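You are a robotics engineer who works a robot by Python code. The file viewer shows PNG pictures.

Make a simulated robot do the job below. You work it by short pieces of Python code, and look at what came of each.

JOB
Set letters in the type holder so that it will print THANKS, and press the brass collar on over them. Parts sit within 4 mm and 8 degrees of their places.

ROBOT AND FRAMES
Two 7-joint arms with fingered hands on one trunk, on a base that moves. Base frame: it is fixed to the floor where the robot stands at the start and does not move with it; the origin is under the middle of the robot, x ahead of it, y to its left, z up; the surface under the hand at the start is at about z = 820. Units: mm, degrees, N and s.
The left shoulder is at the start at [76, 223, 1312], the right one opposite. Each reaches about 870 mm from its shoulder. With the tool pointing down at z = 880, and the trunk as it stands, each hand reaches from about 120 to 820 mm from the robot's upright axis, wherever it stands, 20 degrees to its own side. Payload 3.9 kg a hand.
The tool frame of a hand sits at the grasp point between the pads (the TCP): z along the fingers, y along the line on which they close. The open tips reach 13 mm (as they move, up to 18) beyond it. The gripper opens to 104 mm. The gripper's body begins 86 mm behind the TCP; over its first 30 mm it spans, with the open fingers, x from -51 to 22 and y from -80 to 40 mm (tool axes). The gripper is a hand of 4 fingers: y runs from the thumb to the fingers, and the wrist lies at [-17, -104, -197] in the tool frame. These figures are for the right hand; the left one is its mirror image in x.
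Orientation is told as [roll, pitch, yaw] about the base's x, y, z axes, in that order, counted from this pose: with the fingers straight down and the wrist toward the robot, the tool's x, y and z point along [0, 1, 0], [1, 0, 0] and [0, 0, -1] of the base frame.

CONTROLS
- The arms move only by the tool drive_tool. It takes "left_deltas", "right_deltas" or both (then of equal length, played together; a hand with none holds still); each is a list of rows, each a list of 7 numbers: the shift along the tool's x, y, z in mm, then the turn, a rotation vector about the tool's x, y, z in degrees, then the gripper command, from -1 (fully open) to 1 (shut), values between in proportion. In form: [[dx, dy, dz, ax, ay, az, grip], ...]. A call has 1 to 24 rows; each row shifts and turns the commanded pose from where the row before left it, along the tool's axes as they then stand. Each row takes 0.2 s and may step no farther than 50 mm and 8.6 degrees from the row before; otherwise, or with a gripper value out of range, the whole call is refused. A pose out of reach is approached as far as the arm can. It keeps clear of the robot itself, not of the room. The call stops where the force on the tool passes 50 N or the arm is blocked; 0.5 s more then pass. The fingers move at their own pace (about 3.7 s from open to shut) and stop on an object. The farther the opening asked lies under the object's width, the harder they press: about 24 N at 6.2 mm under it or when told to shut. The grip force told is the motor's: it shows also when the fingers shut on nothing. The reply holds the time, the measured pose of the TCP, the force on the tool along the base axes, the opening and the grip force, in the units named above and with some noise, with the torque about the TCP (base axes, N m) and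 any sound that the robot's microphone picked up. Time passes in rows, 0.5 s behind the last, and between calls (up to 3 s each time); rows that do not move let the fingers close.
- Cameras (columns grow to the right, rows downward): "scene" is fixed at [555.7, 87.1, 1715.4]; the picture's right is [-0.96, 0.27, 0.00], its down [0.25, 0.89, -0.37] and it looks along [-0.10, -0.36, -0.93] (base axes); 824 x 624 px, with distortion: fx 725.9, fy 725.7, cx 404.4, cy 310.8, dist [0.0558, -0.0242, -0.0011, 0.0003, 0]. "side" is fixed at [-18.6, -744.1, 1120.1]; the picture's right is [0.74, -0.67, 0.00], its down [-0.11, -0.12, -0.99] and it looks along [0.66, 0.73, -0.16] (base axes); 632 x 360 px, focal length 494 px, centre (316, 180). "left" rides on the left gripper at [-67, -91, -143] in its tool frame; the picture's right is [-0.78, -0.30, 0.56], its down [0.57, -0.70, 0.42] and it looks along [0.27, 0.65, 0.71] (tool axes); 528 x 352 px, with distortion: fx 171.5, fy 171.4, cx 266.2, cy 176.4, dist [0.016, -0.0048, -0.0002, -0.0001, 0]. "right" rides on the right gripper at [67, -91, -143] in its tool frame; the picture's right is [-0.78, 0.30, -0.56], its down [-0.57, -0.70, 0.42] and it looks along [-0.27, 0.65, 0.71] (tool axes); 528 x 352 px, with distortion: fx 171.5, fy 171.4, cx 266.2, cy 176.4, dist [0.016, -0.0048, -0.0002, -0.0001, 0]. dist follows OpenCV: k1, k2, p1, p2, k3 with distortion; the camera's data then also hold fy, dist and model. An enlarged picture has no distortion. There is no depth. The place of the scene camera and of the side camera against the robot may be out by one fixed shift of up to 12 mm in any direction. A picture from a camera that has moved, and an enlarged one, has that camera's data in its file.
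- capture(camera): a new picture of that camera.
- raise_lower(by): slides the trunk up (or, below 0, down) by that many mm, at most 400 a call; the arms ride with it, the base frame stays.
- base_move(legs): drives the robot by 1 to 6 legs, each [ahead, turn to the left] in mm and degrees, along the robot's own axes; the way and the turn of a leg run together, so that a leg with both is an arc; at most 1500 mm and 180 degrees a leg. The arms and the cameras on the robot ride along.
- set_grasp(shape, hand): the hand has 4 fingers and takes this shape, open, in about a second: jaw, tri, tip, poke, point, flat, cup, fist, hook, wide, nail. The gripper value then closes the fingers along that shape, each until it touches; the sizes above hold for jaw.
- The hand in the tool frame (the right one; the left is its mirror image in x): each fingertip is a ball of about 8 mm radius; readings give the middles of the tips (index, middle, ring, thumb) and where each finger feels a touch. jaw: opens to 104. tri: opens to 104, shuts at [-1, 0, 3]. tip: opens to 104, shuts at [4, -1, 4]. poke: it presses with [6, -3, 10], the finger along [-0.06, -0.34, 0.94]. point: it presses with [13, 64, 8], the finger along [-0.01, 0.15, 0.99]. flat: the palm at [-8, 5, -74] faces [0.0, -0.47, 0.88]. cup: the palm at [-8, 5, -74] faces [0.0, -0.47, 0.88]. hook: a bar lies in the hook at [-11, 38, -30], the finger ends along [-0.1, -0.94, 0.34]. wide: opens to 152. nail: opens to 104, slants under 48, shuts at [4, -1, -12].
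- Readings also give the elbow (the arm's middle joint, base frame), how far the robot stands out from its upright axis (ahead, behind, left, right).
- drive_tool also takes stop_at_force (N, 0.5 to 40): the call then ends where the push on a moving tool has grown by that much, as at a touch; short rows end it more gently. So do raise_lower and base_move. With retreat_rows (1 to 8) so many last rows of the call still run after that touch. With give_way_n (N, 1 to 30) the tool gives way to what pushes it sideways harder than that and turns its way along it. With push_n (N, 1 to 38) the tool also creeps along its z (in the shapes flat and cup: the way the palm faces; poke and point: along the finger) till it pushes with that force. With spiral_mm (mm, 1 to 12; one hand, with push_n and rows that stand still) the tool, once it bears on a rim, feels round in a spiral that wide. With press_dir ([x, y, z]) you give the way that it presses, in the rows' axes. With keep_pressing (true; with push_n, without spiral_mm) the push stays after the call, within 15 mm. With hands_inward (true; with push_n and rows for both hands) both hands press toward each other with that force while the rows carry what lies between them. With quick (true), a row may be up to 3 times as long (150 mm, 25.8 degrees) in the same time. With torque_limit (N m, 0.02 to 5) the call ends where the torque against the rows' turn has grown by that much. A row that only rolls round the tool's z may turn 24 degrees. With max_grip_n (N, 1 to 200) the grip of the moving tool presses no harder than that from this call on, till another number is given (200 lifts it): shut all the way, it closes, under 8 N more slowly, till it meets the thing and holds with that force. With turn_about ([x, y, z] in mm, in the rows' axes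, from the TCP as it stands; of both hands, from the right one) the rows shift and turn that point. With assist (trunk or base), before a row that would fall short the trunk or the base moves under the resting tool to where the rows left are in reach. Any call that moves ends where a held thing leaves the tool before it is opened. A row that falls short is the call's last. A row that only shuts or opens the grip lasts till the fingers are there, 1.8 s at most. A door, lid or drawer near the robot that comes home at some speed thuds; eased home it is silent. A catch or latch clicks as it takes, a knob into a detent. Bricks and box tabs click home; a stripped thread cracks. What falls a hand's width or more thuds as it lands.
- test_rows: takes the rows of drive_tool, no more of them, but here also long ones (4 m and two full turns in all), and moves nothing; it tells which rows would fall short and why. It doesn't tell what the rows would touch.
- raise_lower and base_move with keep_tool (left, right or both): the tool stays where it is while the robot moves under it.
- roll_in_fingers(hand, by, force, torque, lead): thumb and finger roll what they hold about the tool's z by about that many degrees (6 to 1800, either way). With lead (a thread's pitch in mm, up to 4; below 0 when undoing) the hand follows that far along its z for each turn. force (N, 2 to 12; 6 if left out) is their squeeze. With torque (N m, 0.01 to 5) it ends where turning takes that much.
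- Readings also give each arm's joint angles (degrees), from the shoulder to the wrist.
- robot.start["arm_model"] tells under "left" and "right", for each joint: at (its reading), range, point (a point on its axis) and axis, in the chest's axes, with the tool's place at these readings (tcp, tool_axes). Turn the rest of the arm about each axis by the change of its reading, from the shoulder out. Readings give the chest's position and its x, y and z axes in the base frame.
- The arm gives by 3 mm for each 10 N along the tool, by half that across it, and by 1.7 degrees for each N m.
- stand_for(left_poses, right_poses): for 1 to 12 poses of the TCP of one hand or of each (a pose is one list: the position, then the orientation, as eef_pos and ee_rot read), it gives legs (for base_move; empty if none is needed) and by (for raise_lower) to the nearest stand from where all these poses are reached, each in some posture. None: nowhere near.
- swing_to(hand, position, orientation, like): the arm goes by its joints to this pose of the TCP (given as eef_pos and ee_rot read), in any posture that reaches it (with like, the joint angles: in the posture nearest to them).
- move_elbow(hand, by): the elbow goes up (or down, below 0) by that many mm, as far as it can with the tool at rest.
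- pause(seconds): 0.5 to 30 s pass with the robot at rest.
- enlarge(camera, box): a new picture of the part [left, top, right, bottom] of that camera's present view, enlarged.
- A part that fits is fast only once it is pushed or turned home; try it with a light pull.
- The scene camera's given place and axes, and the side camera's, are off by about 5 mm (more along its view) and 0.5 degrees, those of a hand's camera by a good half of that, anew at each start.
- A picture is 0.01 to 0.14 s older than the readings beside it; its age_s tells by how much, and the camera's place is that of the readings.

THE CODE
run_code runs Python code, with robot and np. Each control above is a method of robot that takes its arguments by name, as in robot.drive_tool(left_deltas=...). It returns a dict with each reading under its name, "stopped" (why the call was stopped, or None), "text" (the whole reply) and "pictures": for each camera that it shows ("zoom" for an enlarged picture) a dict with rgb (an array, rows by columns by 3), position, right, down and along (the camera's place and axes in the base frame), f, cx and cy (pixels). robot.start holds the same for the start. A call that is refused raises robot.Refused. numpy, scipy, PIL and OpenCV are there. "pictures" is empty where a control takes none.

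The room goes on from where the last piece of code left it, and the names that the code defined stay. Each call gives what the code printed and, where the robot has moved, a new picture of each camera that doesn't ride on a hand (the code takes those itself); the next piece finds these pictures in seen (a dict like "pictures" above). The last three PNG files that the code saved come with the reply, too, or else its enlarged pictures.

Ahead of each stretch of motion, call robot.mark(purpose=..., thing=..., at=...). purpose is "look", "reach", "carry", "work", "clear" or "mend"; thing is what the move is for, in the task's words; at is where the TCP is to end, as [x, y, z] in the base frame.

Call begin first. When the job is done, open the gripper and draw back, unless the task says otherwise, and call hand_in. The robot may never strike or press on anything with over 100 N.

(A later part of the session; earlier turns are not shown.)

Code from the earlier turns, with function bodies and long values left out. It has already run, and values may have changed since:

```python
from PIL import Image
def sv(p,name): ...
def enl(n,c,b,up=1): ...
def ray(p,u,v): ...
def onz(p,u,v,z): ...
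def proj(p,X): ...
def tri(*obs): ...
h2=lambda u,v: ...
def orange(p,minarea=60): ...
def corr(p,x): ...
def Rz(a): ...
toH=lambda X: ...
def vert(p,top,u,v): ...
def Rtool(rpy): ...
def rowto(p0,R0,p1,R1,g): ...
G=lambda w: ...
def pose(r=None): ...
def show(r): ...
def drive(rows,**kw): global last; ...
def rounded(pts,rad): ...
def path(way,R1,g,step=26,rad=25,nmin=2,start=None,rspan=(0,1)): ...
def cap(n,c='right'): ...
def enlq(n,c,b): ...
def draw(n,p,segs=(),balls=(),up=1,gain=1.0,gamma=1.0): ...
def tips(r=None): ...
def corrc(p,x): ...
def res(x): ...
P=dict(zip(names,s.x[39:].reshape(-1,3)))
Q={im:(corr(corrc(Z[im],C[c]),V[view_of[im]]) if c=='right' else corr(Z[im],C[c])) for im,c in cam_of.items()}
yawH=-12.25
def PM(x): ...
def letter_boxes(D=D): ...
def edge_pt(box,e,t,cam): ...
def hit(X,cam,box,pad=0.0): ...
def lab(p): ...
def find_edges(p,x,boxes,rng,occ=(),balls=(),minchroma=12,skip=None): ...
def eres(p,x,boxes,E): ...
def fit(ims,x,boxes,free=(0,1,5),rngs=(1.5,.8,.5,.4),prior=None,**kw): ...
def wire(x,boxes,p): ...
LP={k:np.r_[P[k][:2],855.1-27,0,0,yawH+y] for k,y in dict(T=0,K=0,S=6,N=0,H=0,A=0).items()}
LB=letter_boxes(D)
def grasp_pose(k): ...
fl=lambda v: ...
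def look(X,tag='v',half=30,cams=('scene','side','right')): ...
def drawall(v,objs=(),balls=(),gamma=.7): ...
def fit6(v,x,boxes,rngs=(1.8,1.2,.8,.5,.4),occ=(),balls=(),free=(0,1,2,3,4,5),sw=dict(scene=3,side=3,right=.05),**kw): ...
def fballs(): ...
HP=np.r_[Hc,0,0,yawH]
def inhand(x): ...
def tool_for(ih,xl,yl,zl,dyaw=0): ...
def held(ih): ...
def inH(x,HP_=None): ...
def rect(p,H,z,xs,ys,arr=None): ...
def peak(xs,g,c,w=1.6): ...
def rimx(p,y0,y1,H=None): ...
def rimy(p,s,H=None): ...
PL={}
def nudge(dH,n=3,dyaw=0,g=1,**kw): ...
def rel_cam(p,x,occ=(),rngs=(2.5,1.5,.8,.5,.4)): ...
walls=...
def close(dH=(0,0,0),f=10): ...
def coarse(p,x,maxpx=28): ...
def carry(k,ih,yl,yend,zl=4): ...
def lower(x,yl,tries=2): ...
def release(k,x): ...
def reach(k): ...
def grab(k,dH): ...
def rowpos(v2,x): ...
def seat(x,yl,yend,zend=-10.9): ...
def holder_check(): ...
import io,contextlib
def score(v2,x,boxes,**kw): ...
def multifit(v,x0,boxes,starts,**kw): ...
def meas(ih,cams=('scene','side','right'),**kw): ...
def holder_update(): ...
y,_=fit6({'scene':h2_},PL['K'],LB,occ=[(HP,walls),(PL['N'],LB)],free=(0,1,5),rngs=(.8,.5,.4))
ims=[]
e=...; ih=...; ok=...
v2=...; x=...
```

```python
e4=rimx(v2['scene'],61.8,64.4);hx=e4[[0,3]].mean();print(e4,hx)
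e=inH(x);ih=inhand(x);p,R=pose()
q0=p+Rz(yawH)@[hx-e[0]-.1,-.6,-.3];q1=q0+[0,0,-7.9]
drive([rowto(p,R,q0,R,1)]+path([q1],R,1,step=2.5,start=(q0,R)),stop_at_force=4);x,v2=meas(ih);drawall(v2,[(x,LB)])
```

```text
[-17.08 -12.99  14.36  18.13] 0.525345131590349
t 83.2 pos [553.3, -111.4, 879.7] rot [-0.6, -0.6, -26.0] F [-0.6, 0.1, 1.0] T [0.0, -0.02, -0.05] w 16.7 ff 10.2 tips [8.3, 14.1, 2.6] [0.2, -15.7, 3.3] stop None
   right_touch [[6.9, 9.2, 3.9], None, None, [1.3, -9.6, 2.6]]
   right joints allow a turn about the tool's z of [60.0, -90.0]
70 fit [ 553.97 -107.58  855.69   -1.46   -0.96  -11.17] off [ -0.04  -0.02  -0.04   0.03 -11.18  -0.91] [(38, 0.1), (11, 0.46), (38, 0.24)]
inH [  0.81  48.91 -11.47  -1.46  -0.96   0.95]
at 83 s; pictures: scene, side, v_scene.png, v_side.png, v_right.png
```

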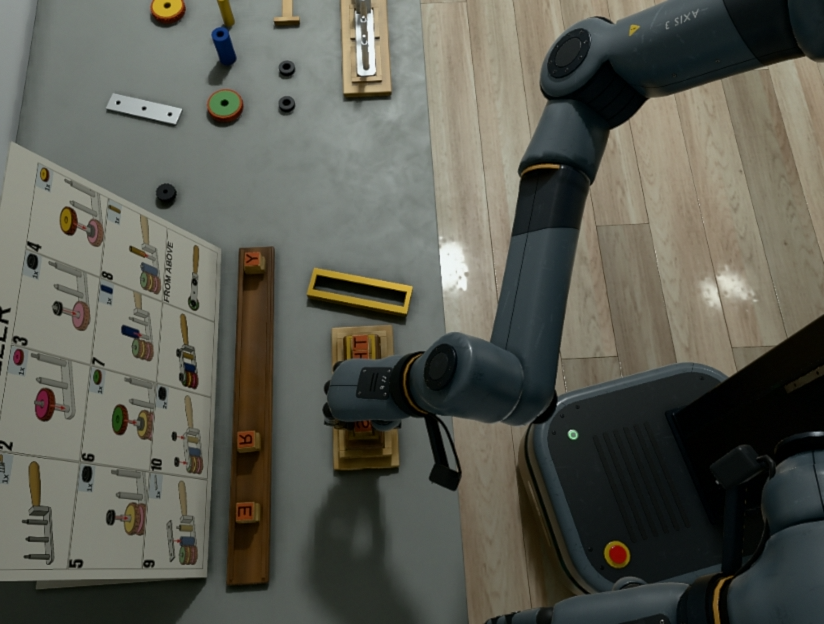

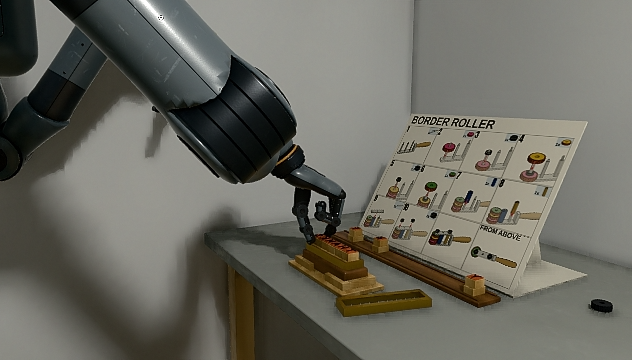

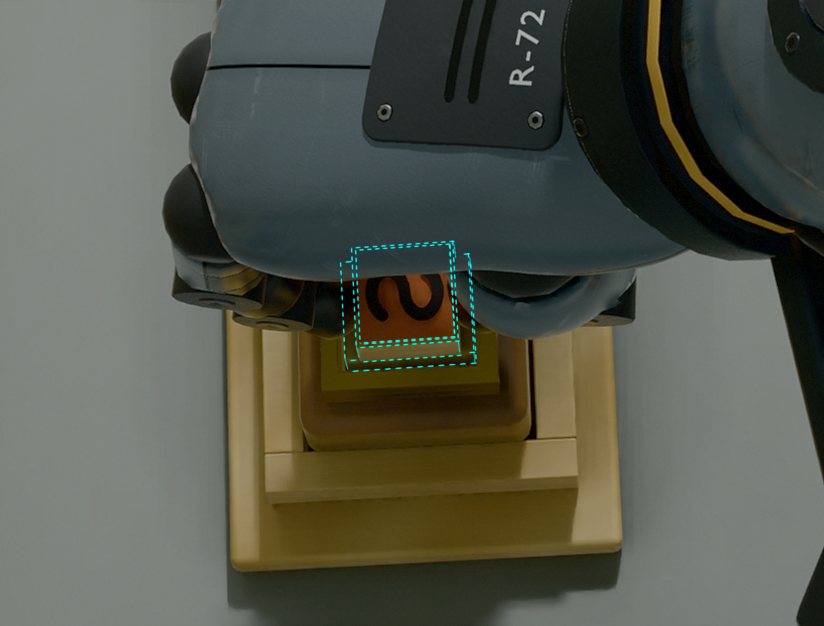

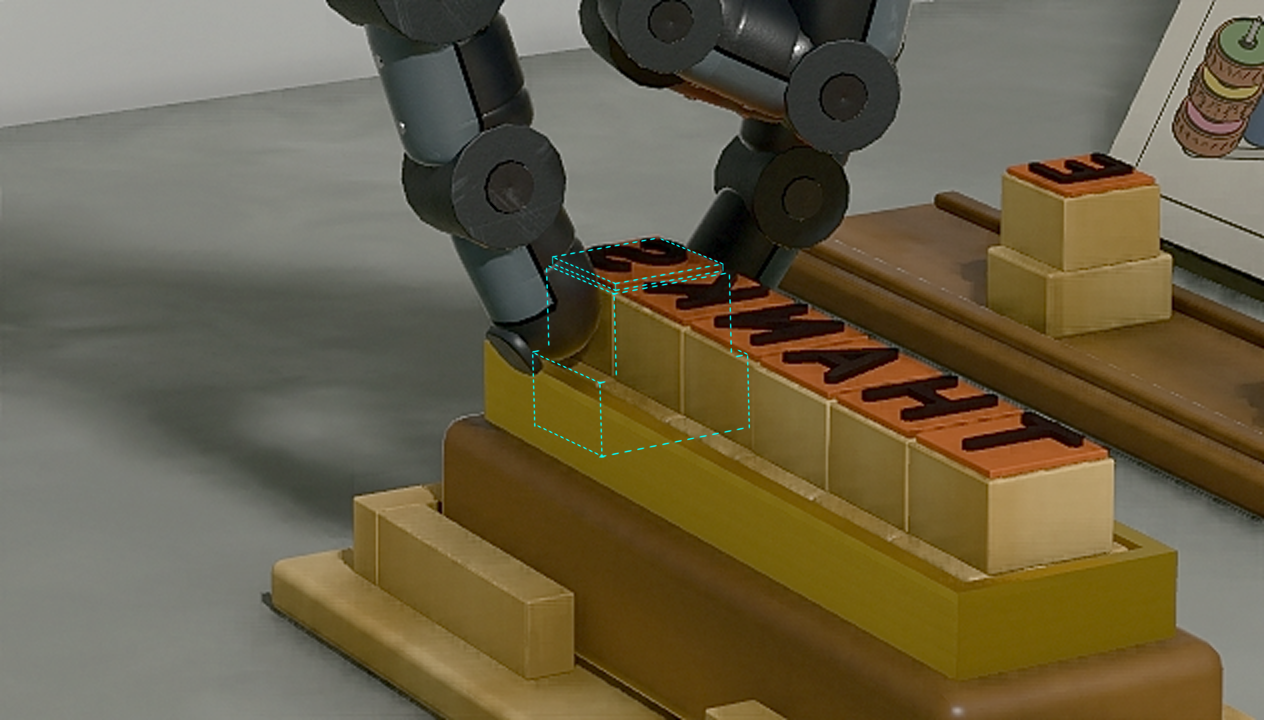

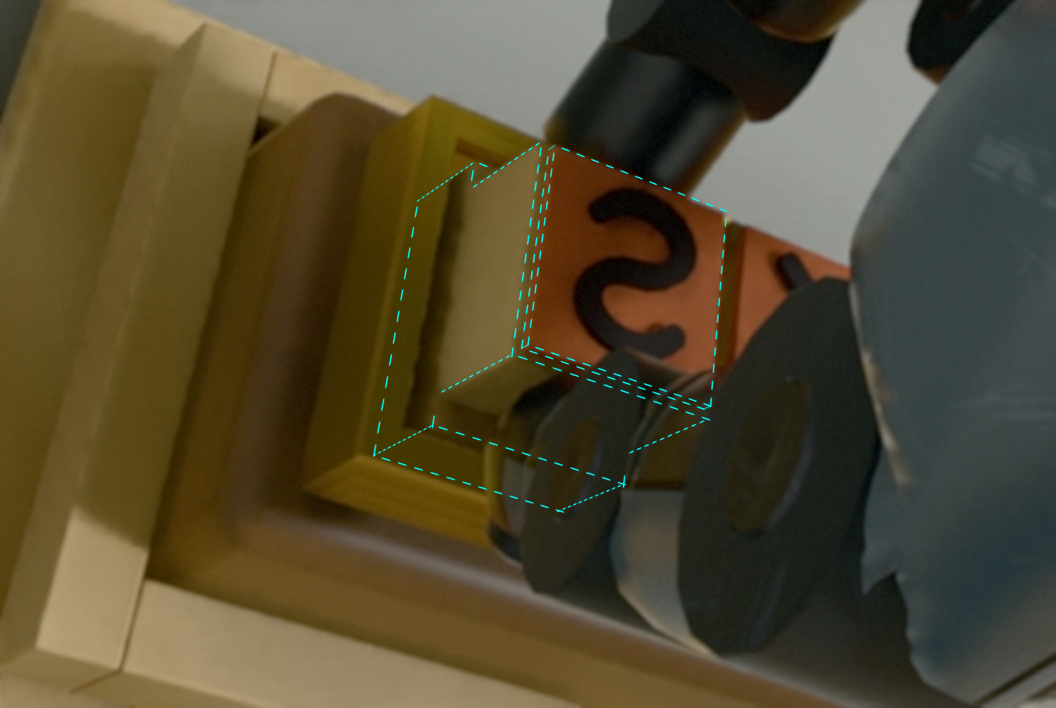

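```python
release('S',x)
CB=[((-19.9,-67.45,0),(-11.1,67.45,12.2),0.),((11.1,-67.45,0),(19.9,67.45,12.2),0.),((-19.9,-67.45,0),(19.9,-61.8,12.2),0.),((-19.9,61.8,0),(19.9,67.45,12.2),0.)]
CO=[((-19.9,-67.45,0),(19.9,67.45,12.2),0.)]
Cc=(P['cA']+P['cB']+P['cC']+P['cD'])/4;CP=np.r_[Cc-[0,0,12.2],0,0,63.08];print(CP)
R1=Rtool([0,0,CP[5]]);tg=CP[:3]+[0,0,14]-R1@[0,-.5,0];p,R=pose()
hov=tg+[0,0,62]
rows=path([[p[0],p[1],925],[hov[0],hov[1],925],hov],R1,lambda u:G(33+60*np.clip((u-.15)/.6,0,1)),step=28,rad=22,rspan=(.12,.95))
t=robot.test_rows(right_deltas=[[float(a) for a in x_] for x_ in rows[:23]]+[[0,0,62,0,0,0,0]])['text'];print(len(rows),t)
if t.startswith('every'):
    robot.mark(purpose='reach',thing='brass collar',at=fl(tg))
    drive(rows);last=robot.set_grasp(shape='tri',hand='right');show(last);print(last['right_fingertips'],last['right_joint angles'])
    g2,h2_=holder_check();draw('g2',g2,gamma=.7);draw('h2_',h2_,gamma=.7);cap('right2')
```

```text
t 84.7 pos [553.2, -111.6, 879.4] rot [-0.6, -0.6, -26.0] F [-0.3, -0.1, 0.0] T [-0.02, -0.02, 0.02] w 33.3 ff 0.0 tips [9.1, 22.3, 4.2] [-0.5, -24.8, 2.7] stop None
   left_mean force [-0.24, -0.28, -0.1]
   right_mean force [0.18, 0.03, 0.24]
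   right joints allow a turn about the tool's z of [60.0, -90.0]
95 fit [ 553.56 -107.61  855.75   -1.47    0.2   -12.07] off [-0.19 -0.09 -0.33  0.07  1.35 -9.36] [(53, 0.24), (29, 0.57), (52, 0.19)]
inH [  0.41  48.8  -11.41  -1.47   0.2    0.05]
[ 513.94 -292.67  821.02    0.      0.     63.08]
22 every row is in reach
right fingertips at the last pose, as now bent (base frame): [[516.0, -268.0, 831.0], [522.0, -301.0, 881.0], [537.0, -312.0, 889.0], [502.0, -315.0, 831.0]]
t 89.4 pos [513.9, -291.4, 895.0] rot [0.5, 0.0, 63.1] F [0.3, -0.3, 0.1] T [-0.01, -0.02, 0.0] w 92.2 ff 0.1 tips [12.1, 52.9, 4.2] [0.0, -55.1, 2.6] stop None
   right joints allow a turn about the tool's z of [10.0, -150.0]
t 90.3 pos [514.0, -291.4, 895.2] rot [0.5, 0.0, 63.1] F [0.6, 0.0, -0.6] T [0.02, -0.02, 0.03] w 98.7 ff 0.2 tips [12.0, 59.0, 2.7] [0.2, -60.0, 0.6] stop None
[[12.0, 59.0, 2.7], [-11.0, 51.5, 5.3], [-29.9, -7.3, -53.7], [0.2, -60.0, 0.6]] [37.4, 78.1, -62.7, 101.7, 108.2, -36.3, -50.0]
at 90 s; pictures: scene, side, g2.png, h2_.png, right2.png
```

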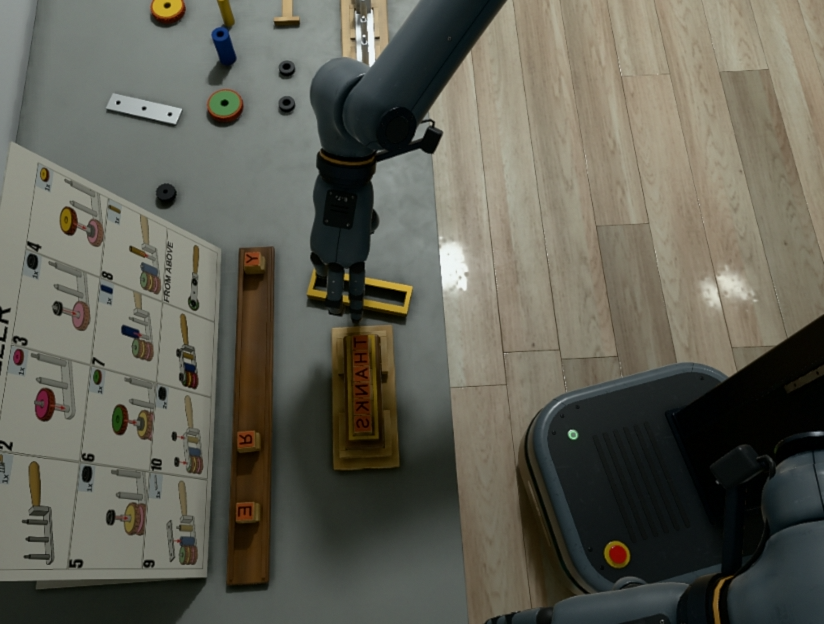

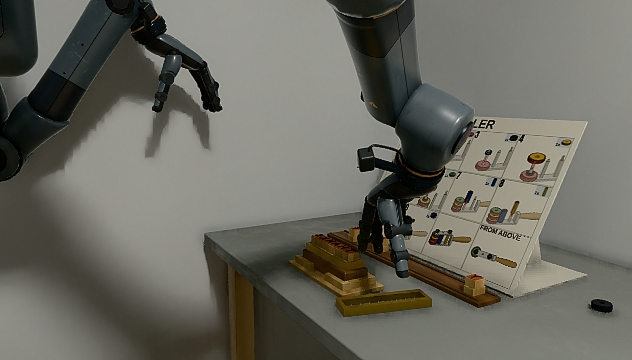

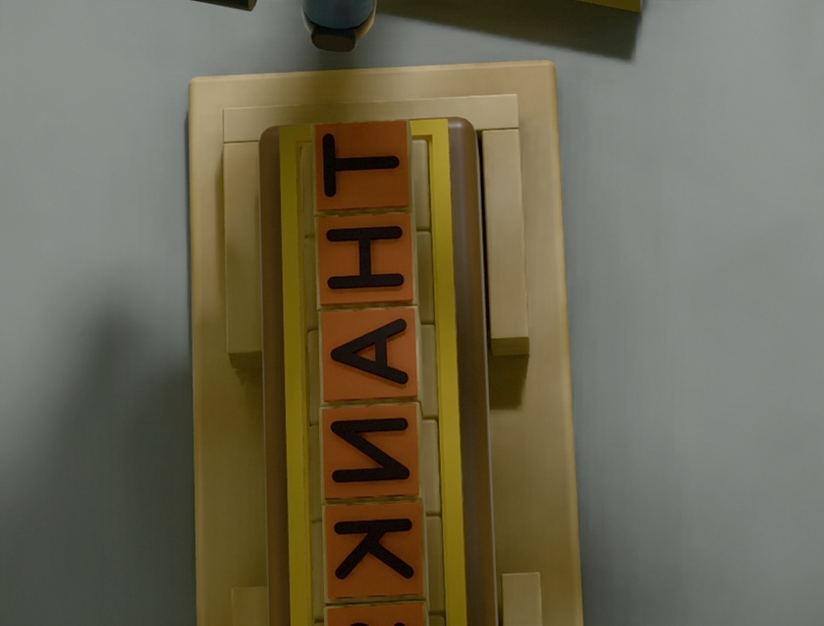

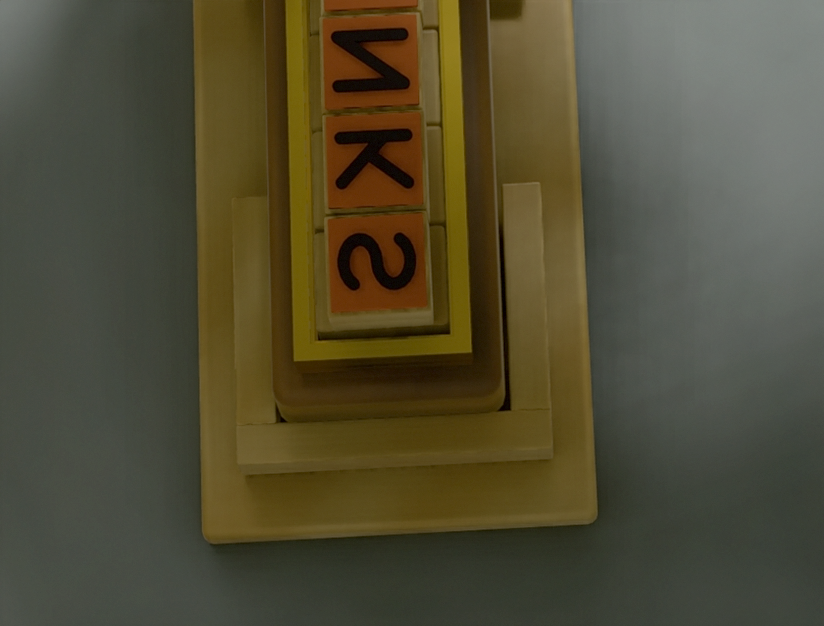

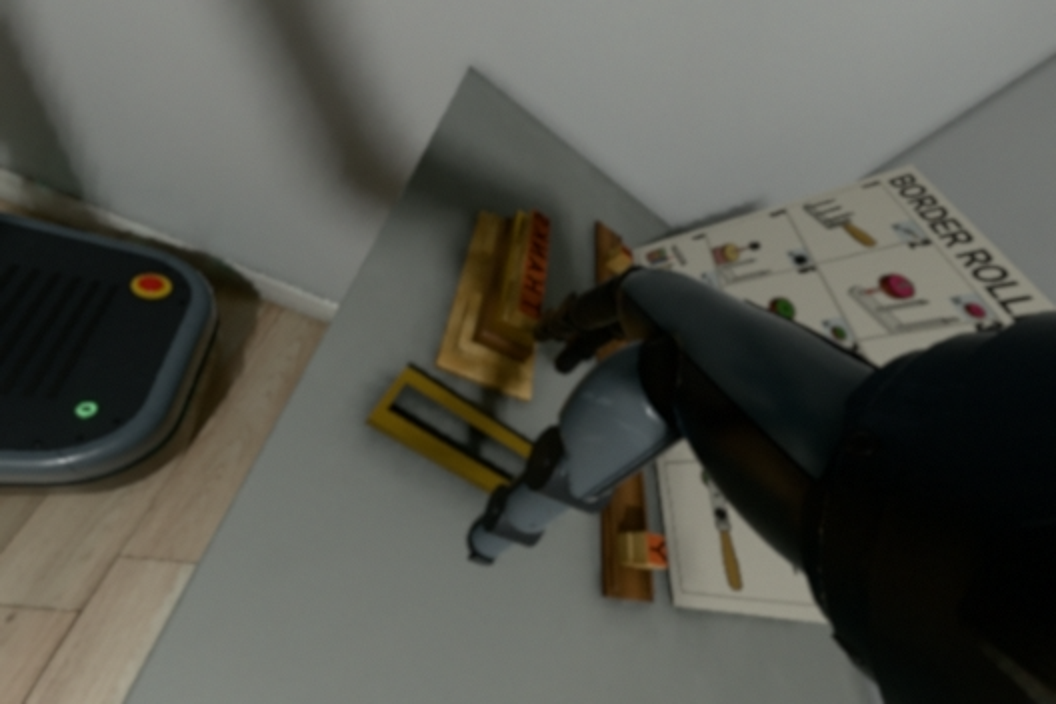

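```python
g2,h2_=holder_update()
for i,k in enumerate('THANKS'): PL[k]=np.r_[HP[:3]+Rz(HP[5])@[0,-51+20*i,-11.65],0,0,HP[5]]
for k in 'THANKS':
    with contextlib.redirect_stdout(io.StringIO()): PL[k],_=fit6({'scene':g2 if k in 'THAN' else h2_},PL[k],LB,occ=[(HP,walls)]+[(PL[j],LB) for j in PL if j!=k],free=(0,1,5),rngs=(.8,.5,.4),skip=lambda bi,e:bi!=2)
    print(k,inH(PL[k]))
R1=Rtool([0,0,CP[5]]);tg=CP[:3]+[0,0,16]-R1@[0,-.5,0]
drive(path([tg],R1,G(52),nmin=12),stop_at_force=4);print(last['right_fingertips'])
def tips3():
    p,R=pose(); return [p+R@last['right_fingertips'][i] for i in (0,1,3)]
v=look(CP[:3]+[0,0,15],half=55);drawall(v,[(CP,CO)],[(t,7.6) for t in tips3()])
```

```text
[-17.22 -13.08  14.55  17.79] [-16.87 -12.79  13.88  18.13] [61.45 65.09]
[ 543.29 -155.26  867.16    0.      0.    -12.34]
T [  0.11 -51.09 -11.65   0.     0.     0.03]
H [ -0.03 -31.12 -11.65   0.     0.    -0.  ]
A [ -0.25 -11.11 -11.65   0.     0.    -0.06]
N [  0.11   8.87 -11.65   0.     0.     0.06]
K [ -0.06  28.9  -11.65   0.     0.    -0.04]
S [  0.01  49.3  -11.65   0.     0.     0.71]
t 93.6 pos [514.6, -292.9, 837.8] rot [0.0, -0.3, 63.0] F [-0.1, -0.5, 0.1] T [0.02, -0.02, -0.01] w 52.2 ff 0.0 tips [9.2, 33.3, 4.1] [0.7, -34.8, 2.7] stop None
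   right joints allow a turn about the tool's z of [10.0, -150.0]
[[9.2, 33.3, 4.1], [-11.3, 33.7, 4.3], [-29.9, -7.3, -53.7], [0.7, -34.8, 2.7]]
at 94 s; pictures: scene, side, v_scene.png, v_side.png, v_right.png
```

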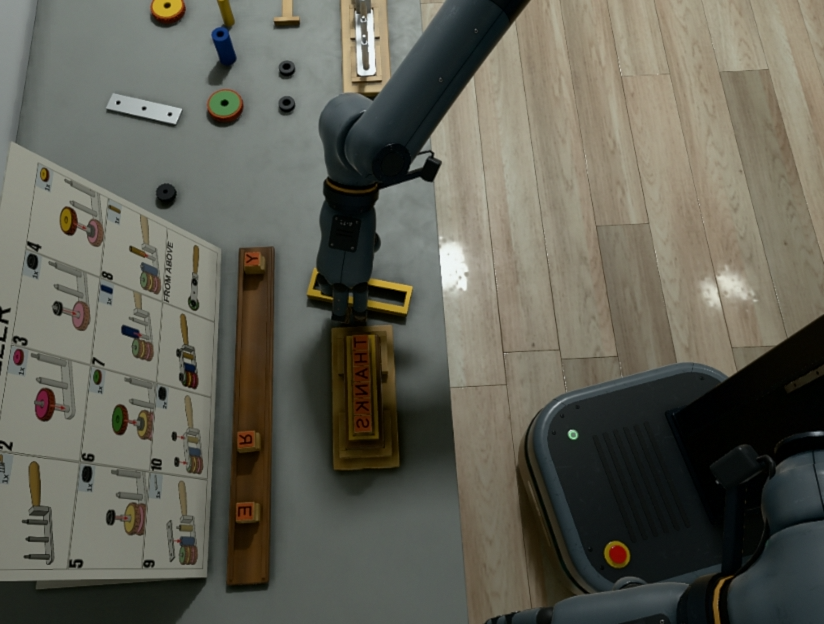

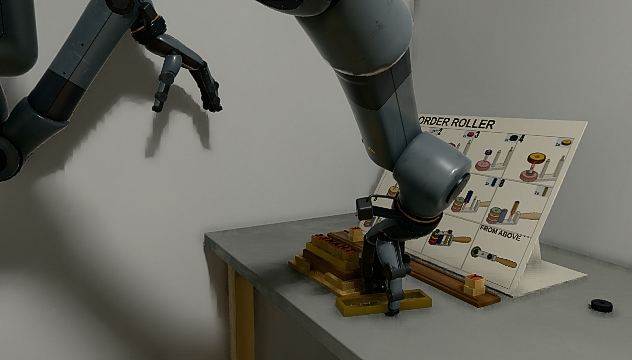

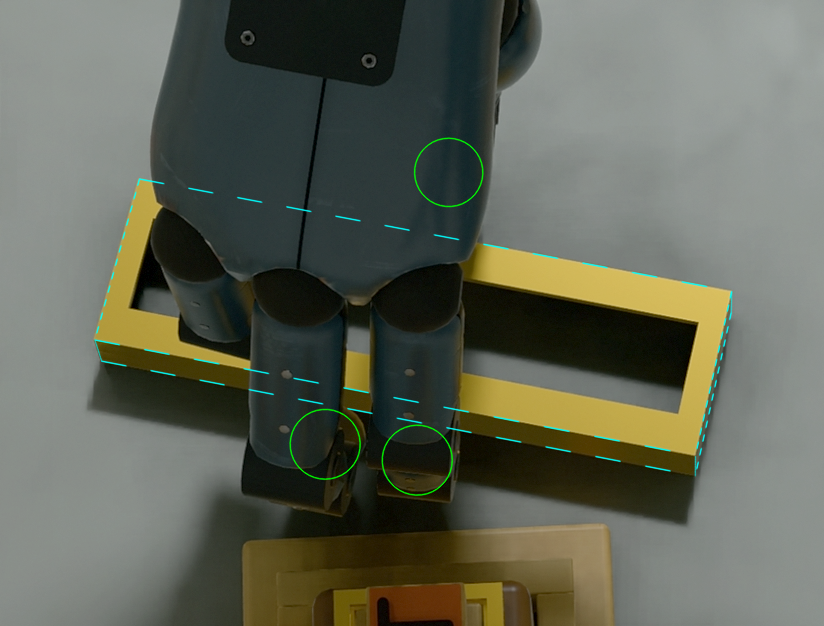

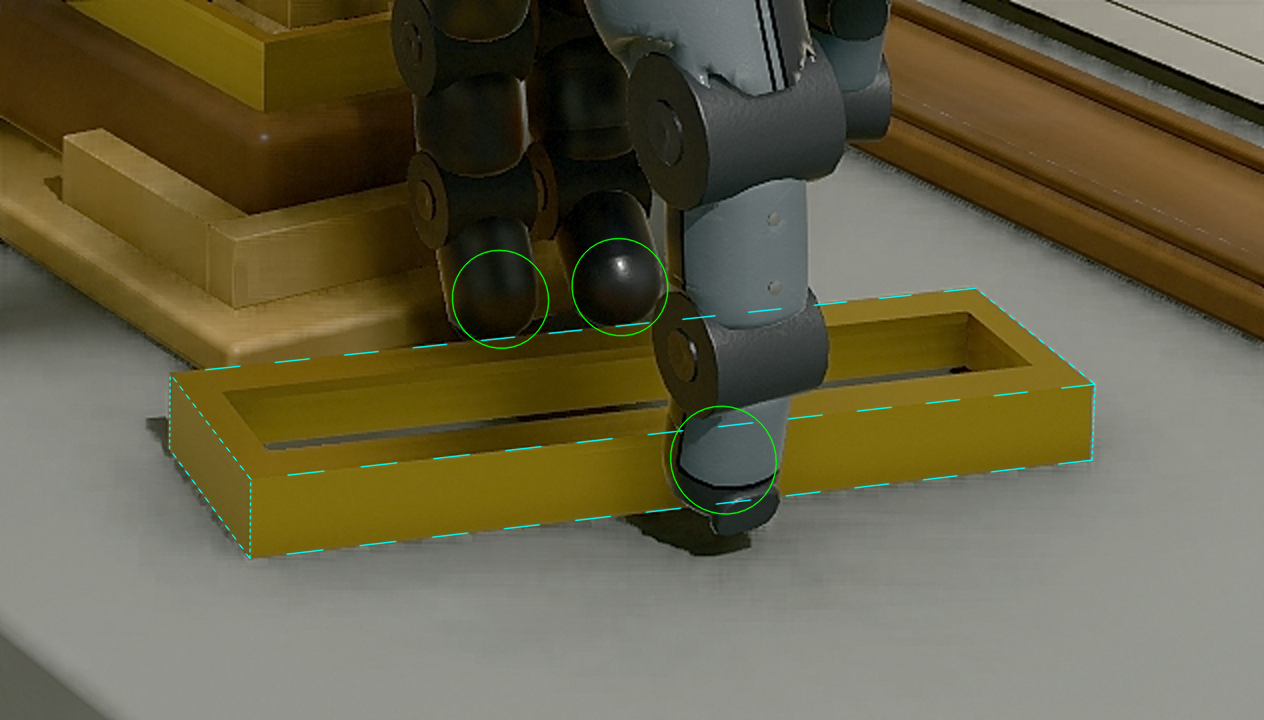

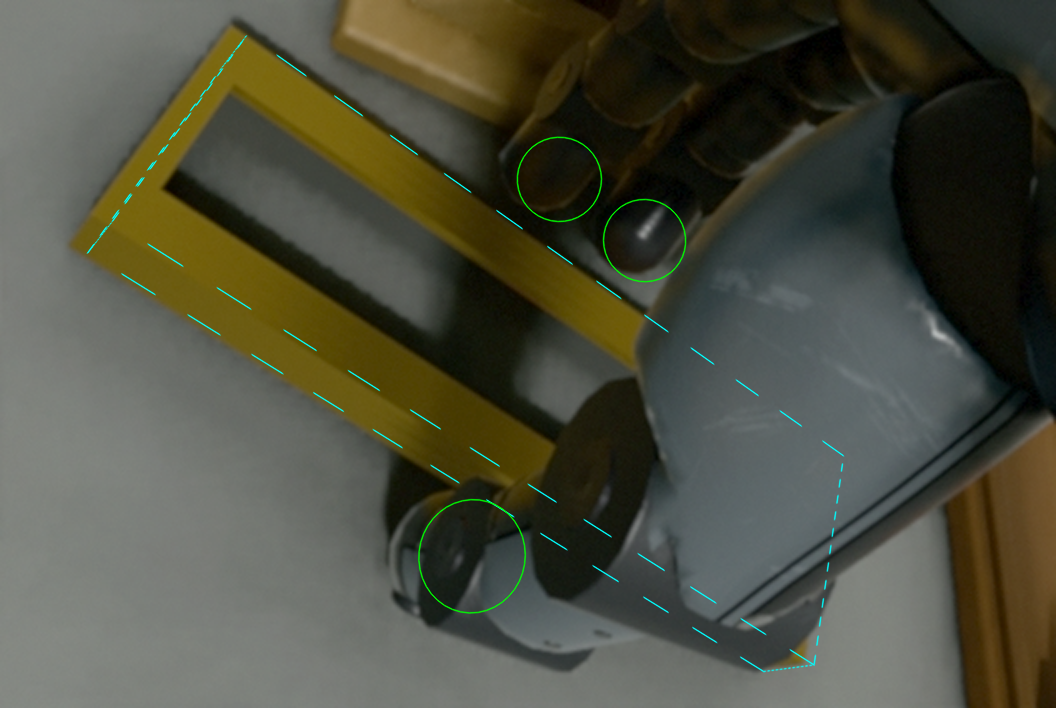

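```python
r=drive([[0,0,1.5,0,0,0,G(48)],[0,0,1.2,0,0,0,G(48)],[0,0,.8,0,0,0,G(48)],[0,0,.7,0,0,0,G(48)]],stop_at_force=2)
v=look(CP[:3]+[0,0,15],half=55,cams=('side',));drawall(v,[(CP,CO)],[(t,7.6) for t in tips3()])
```

```text
t 94.6 pos [513.5, -292.9, 835.1] rot [0.0, -0.2, 63.0] F [-0.4, -0.4, -0.6] T [0.0, 0.02, -0.02] w 47.2 ff 0.1 tips [10.4, 31.9, 4.4] [-0.1, -32.3, 2.4] stop None
   right joints allow a turn about the tool's z of [10.0, -150.0]
at 95 s; pictures: scene, side, v_side.png
```

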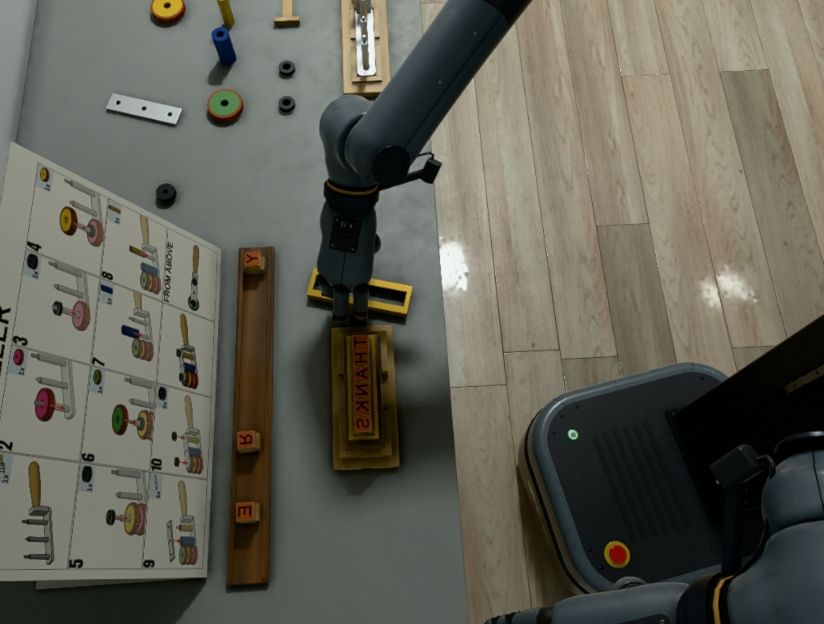

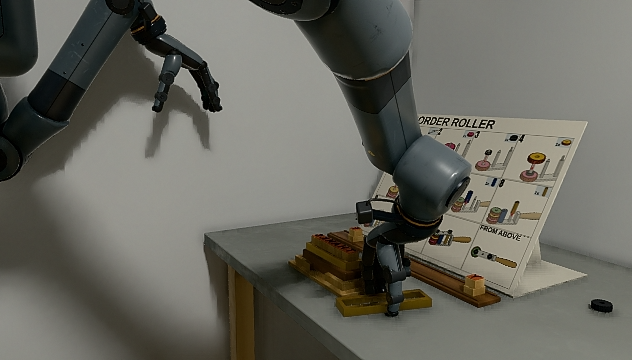

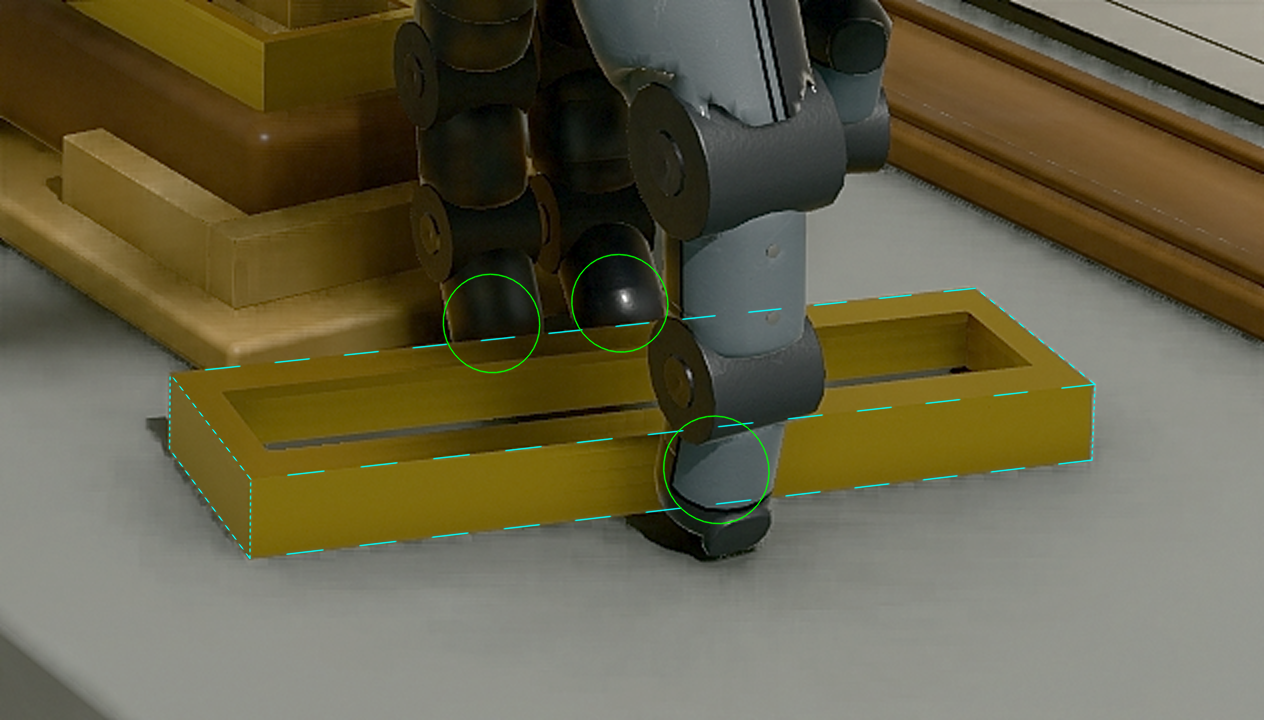

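```python
r=drive([[0,0,.7,0,0,0,G(45)],[0,0,0,0,0,0,1]],max_grip_n=16);print(last['right_fingertips'])
v=look(CP[:3]+[0,0,15],half=55);drawall(v,[(CP,CO)])
```

```text
t 96.1 pos [513.7, -293.0, 834.6] rot [0.0, -0.3, 63.0] F [0.7, 0.5, -0.2] T [0.04, -0.02, 0.01] w 35.9 ff 15.9 tips [8.4, 25.9, 4.5] [-0.3, -25.6, 2.1] stop None
   right_touch [[8.9, 20.2, 3.2], [-11.3, 19.7, 2.4], None, [-0.5, -18.8, 1.7]]
   right joints allow a turn about the tool's z of [10.0, -150.0]
[[8.4, 25.9, 4.5], [-11.3, 26.1, 2.5], [-30.0, -6.9, -59.7], [-0.3, -25.6, 2.1]]
at 96 s; pictures: scene, side, v_scene.png, v_side.png, v_right.png
```

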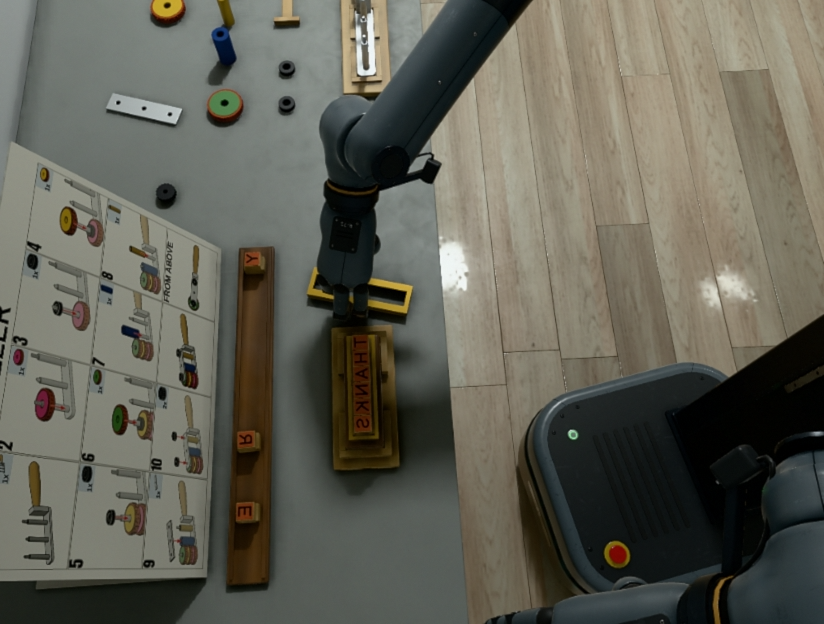

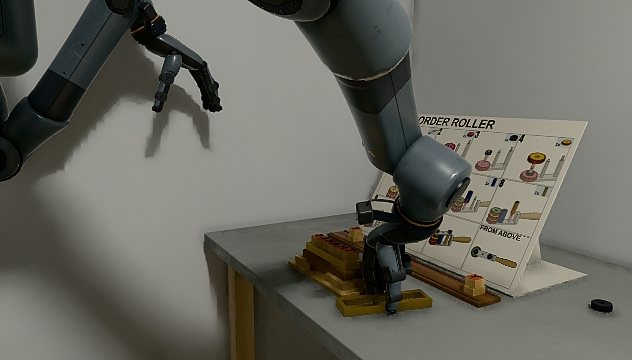

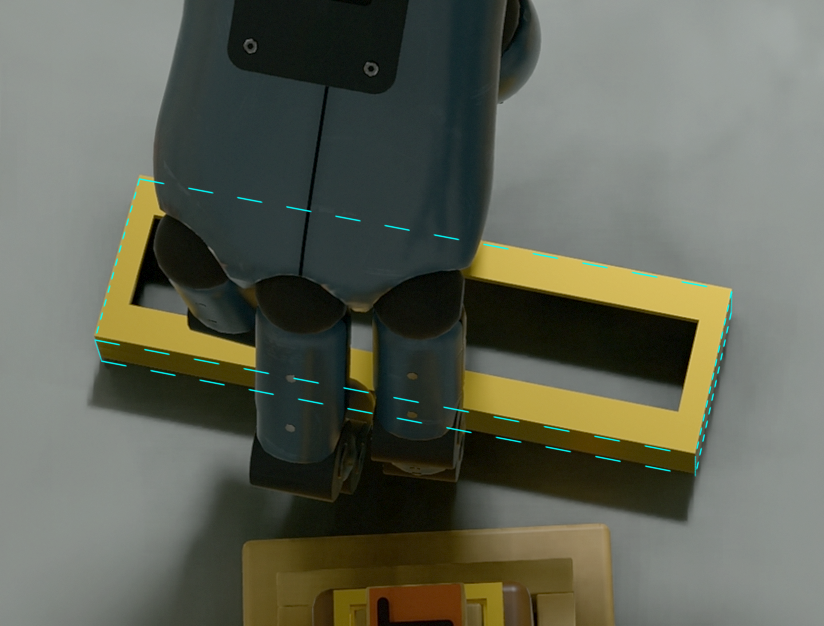

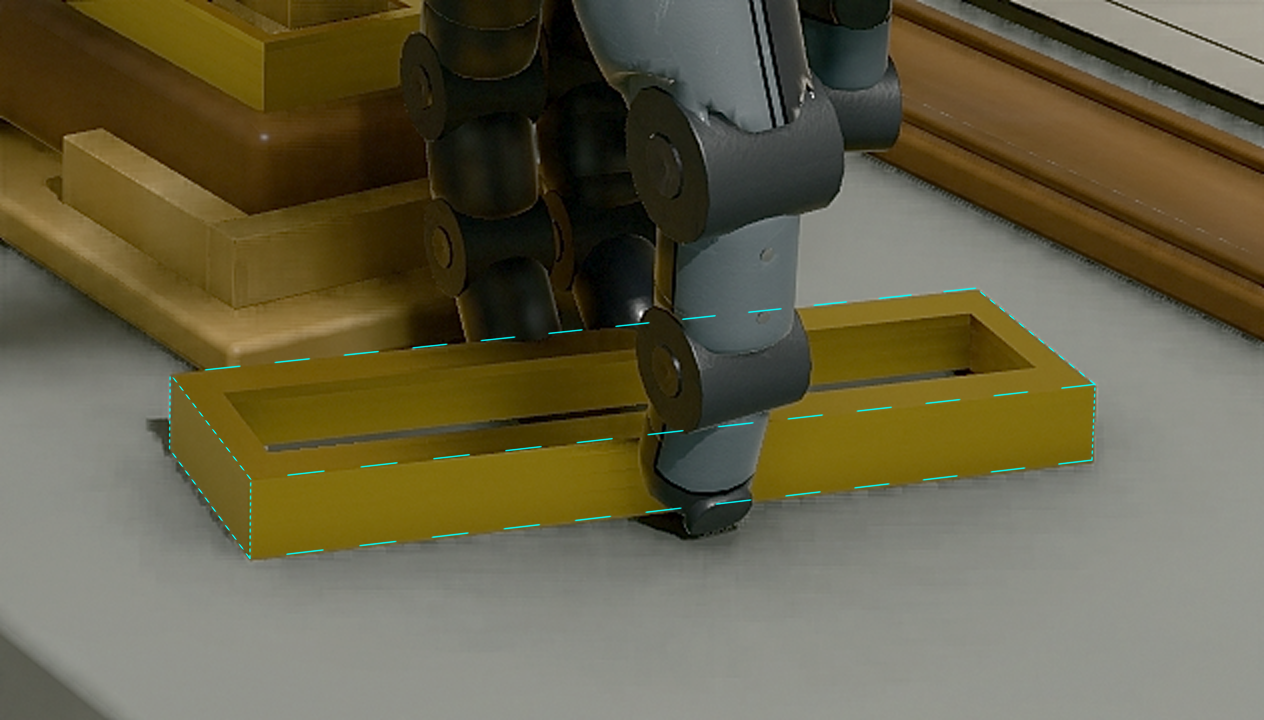

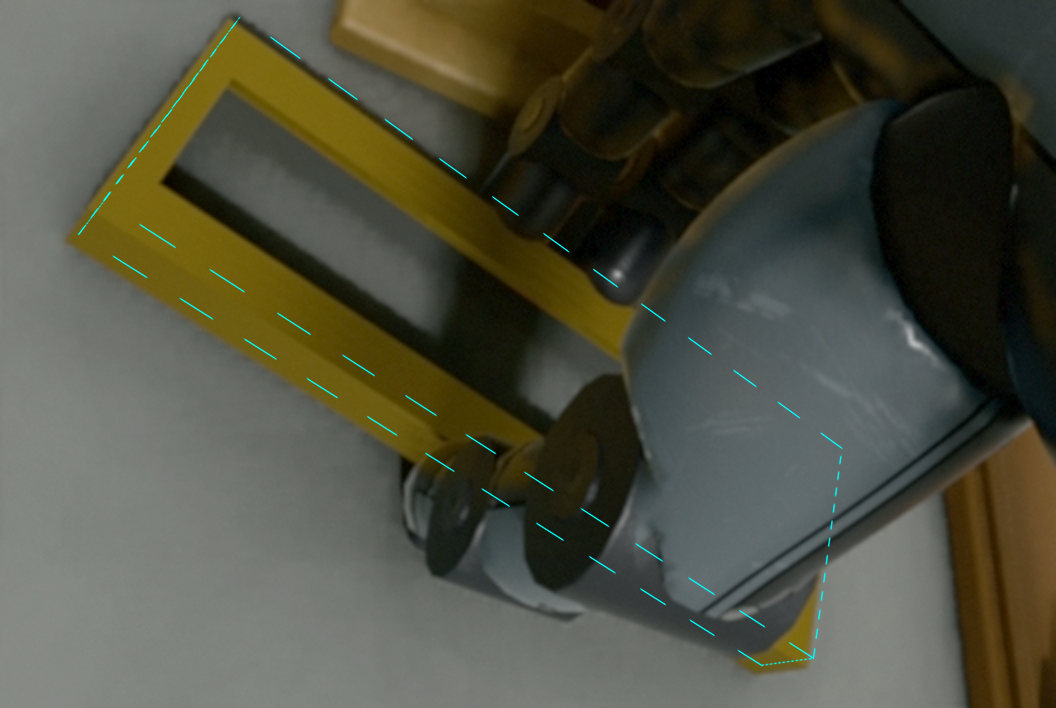

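```python
def cballs():
    p,R=pose();out=[]
    for j,s in((0,1),(1,1),(3,-1)):
        t=np.array(last['right_fingertips'][j]);out+=[(p+R@(t+[0,s*2,0]),10),(p+R@(t+[0,s*7,-16]),13),(p+R@(t+[0,s*12,-32]),13)]
    return out+[(p+R@[-12,0,-85],42)]
xc,v2=fit6({c:v[c] for c in('scene','side')},CP,CO,balls=cballs(),rngs=(1.2,.8,.5,.4))
ihc=inhand(xc);print(ihc[0]);p,R=pose()
tg,R1=tool_for(ihc,0,-.3,19)
rows=path([[p[0],p[1],920],[tg[0],tg[1],920],tg],R1,1,step=16,rad=18,rspan=(.22,.9))
t=robot.test_rows(right_deltas=[[float(a) for a in x_] for x_ in rows])['text'];print(len(rows),t)
robot.mark(purpose='carry',thing='brass collar',at=fl(tool_for(ihc,0,0,-1)[0]))
drive(rows)
def measc(ih,starts=[(0,0,0)],rngs=(2.5,1.5,.8,.5,.4)):
    x0=held(ih);v=look(x0[:3]+[0,0,3],half=80,cams=('scene',));v.update(look(x0[:3]+[0,0,0],half=42,cams=('side',)))
    for p in v.values(): lab(p)
    x,v2=multifit(v,x0,CO,starts,balls=cballs(),occ=[(PL[k],LB) for k in PL],rngs=rngs);print('inH',inH(x));v2.update(look(x0[:3]+Rz(yawH)@[0,35,0],half=45,cams=('right',)));return x,v2
xc,v2=measc(ihc);drawall(v2,[(xc,CO)])
```

```text
fit [ 513.84 -293.32  821.05   -0.01   -0.33   62.95] off [-0.38 -0.19 -0.9   0.18] [(125, 0.26), (191, 0.06)]
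[-0.27 -0.29 13.55]
23 every row is in reach
right fingertips at the last pose, as now bent (base frame): [[571.0, -152.0, 894.0], [567.0, -172.0, 894.0], [531.0, -183.0, 958.0], [520.0, -150.0, 896.0]]
t 101.0 pos [544.6, -155.4, 897.5] rot [-0.1, 0.0, -12.2] F [-0.1, 0.3, -0.2] T [0.01, 0.02, 0.0] w 35.7 ff 15.8 tips [8.4, 25.9, 4.5] [-0.3, -25.6, 2.1] stop None
   right_touch [[9.2, 20.5, 4.2], [-10.9, 19.8, 2.9], None, [0.6, -19.1, 2.0]]
   right joints allow a turn about the tool's z of [100.0, -70.0]
246 fit [ 544.86 -154.54  884.96   -0.27   -0.22  -12.21] off [ 0.5   0.23  0.87 -0.03] [(101, 0.28), (185, 0.09)]
inH [ 1.37  1.04 17.8  -0.27 -0.22  0.12]
at 101 s; pictures: scene, side, v_scene.png, v_side.png, v_right.png
```

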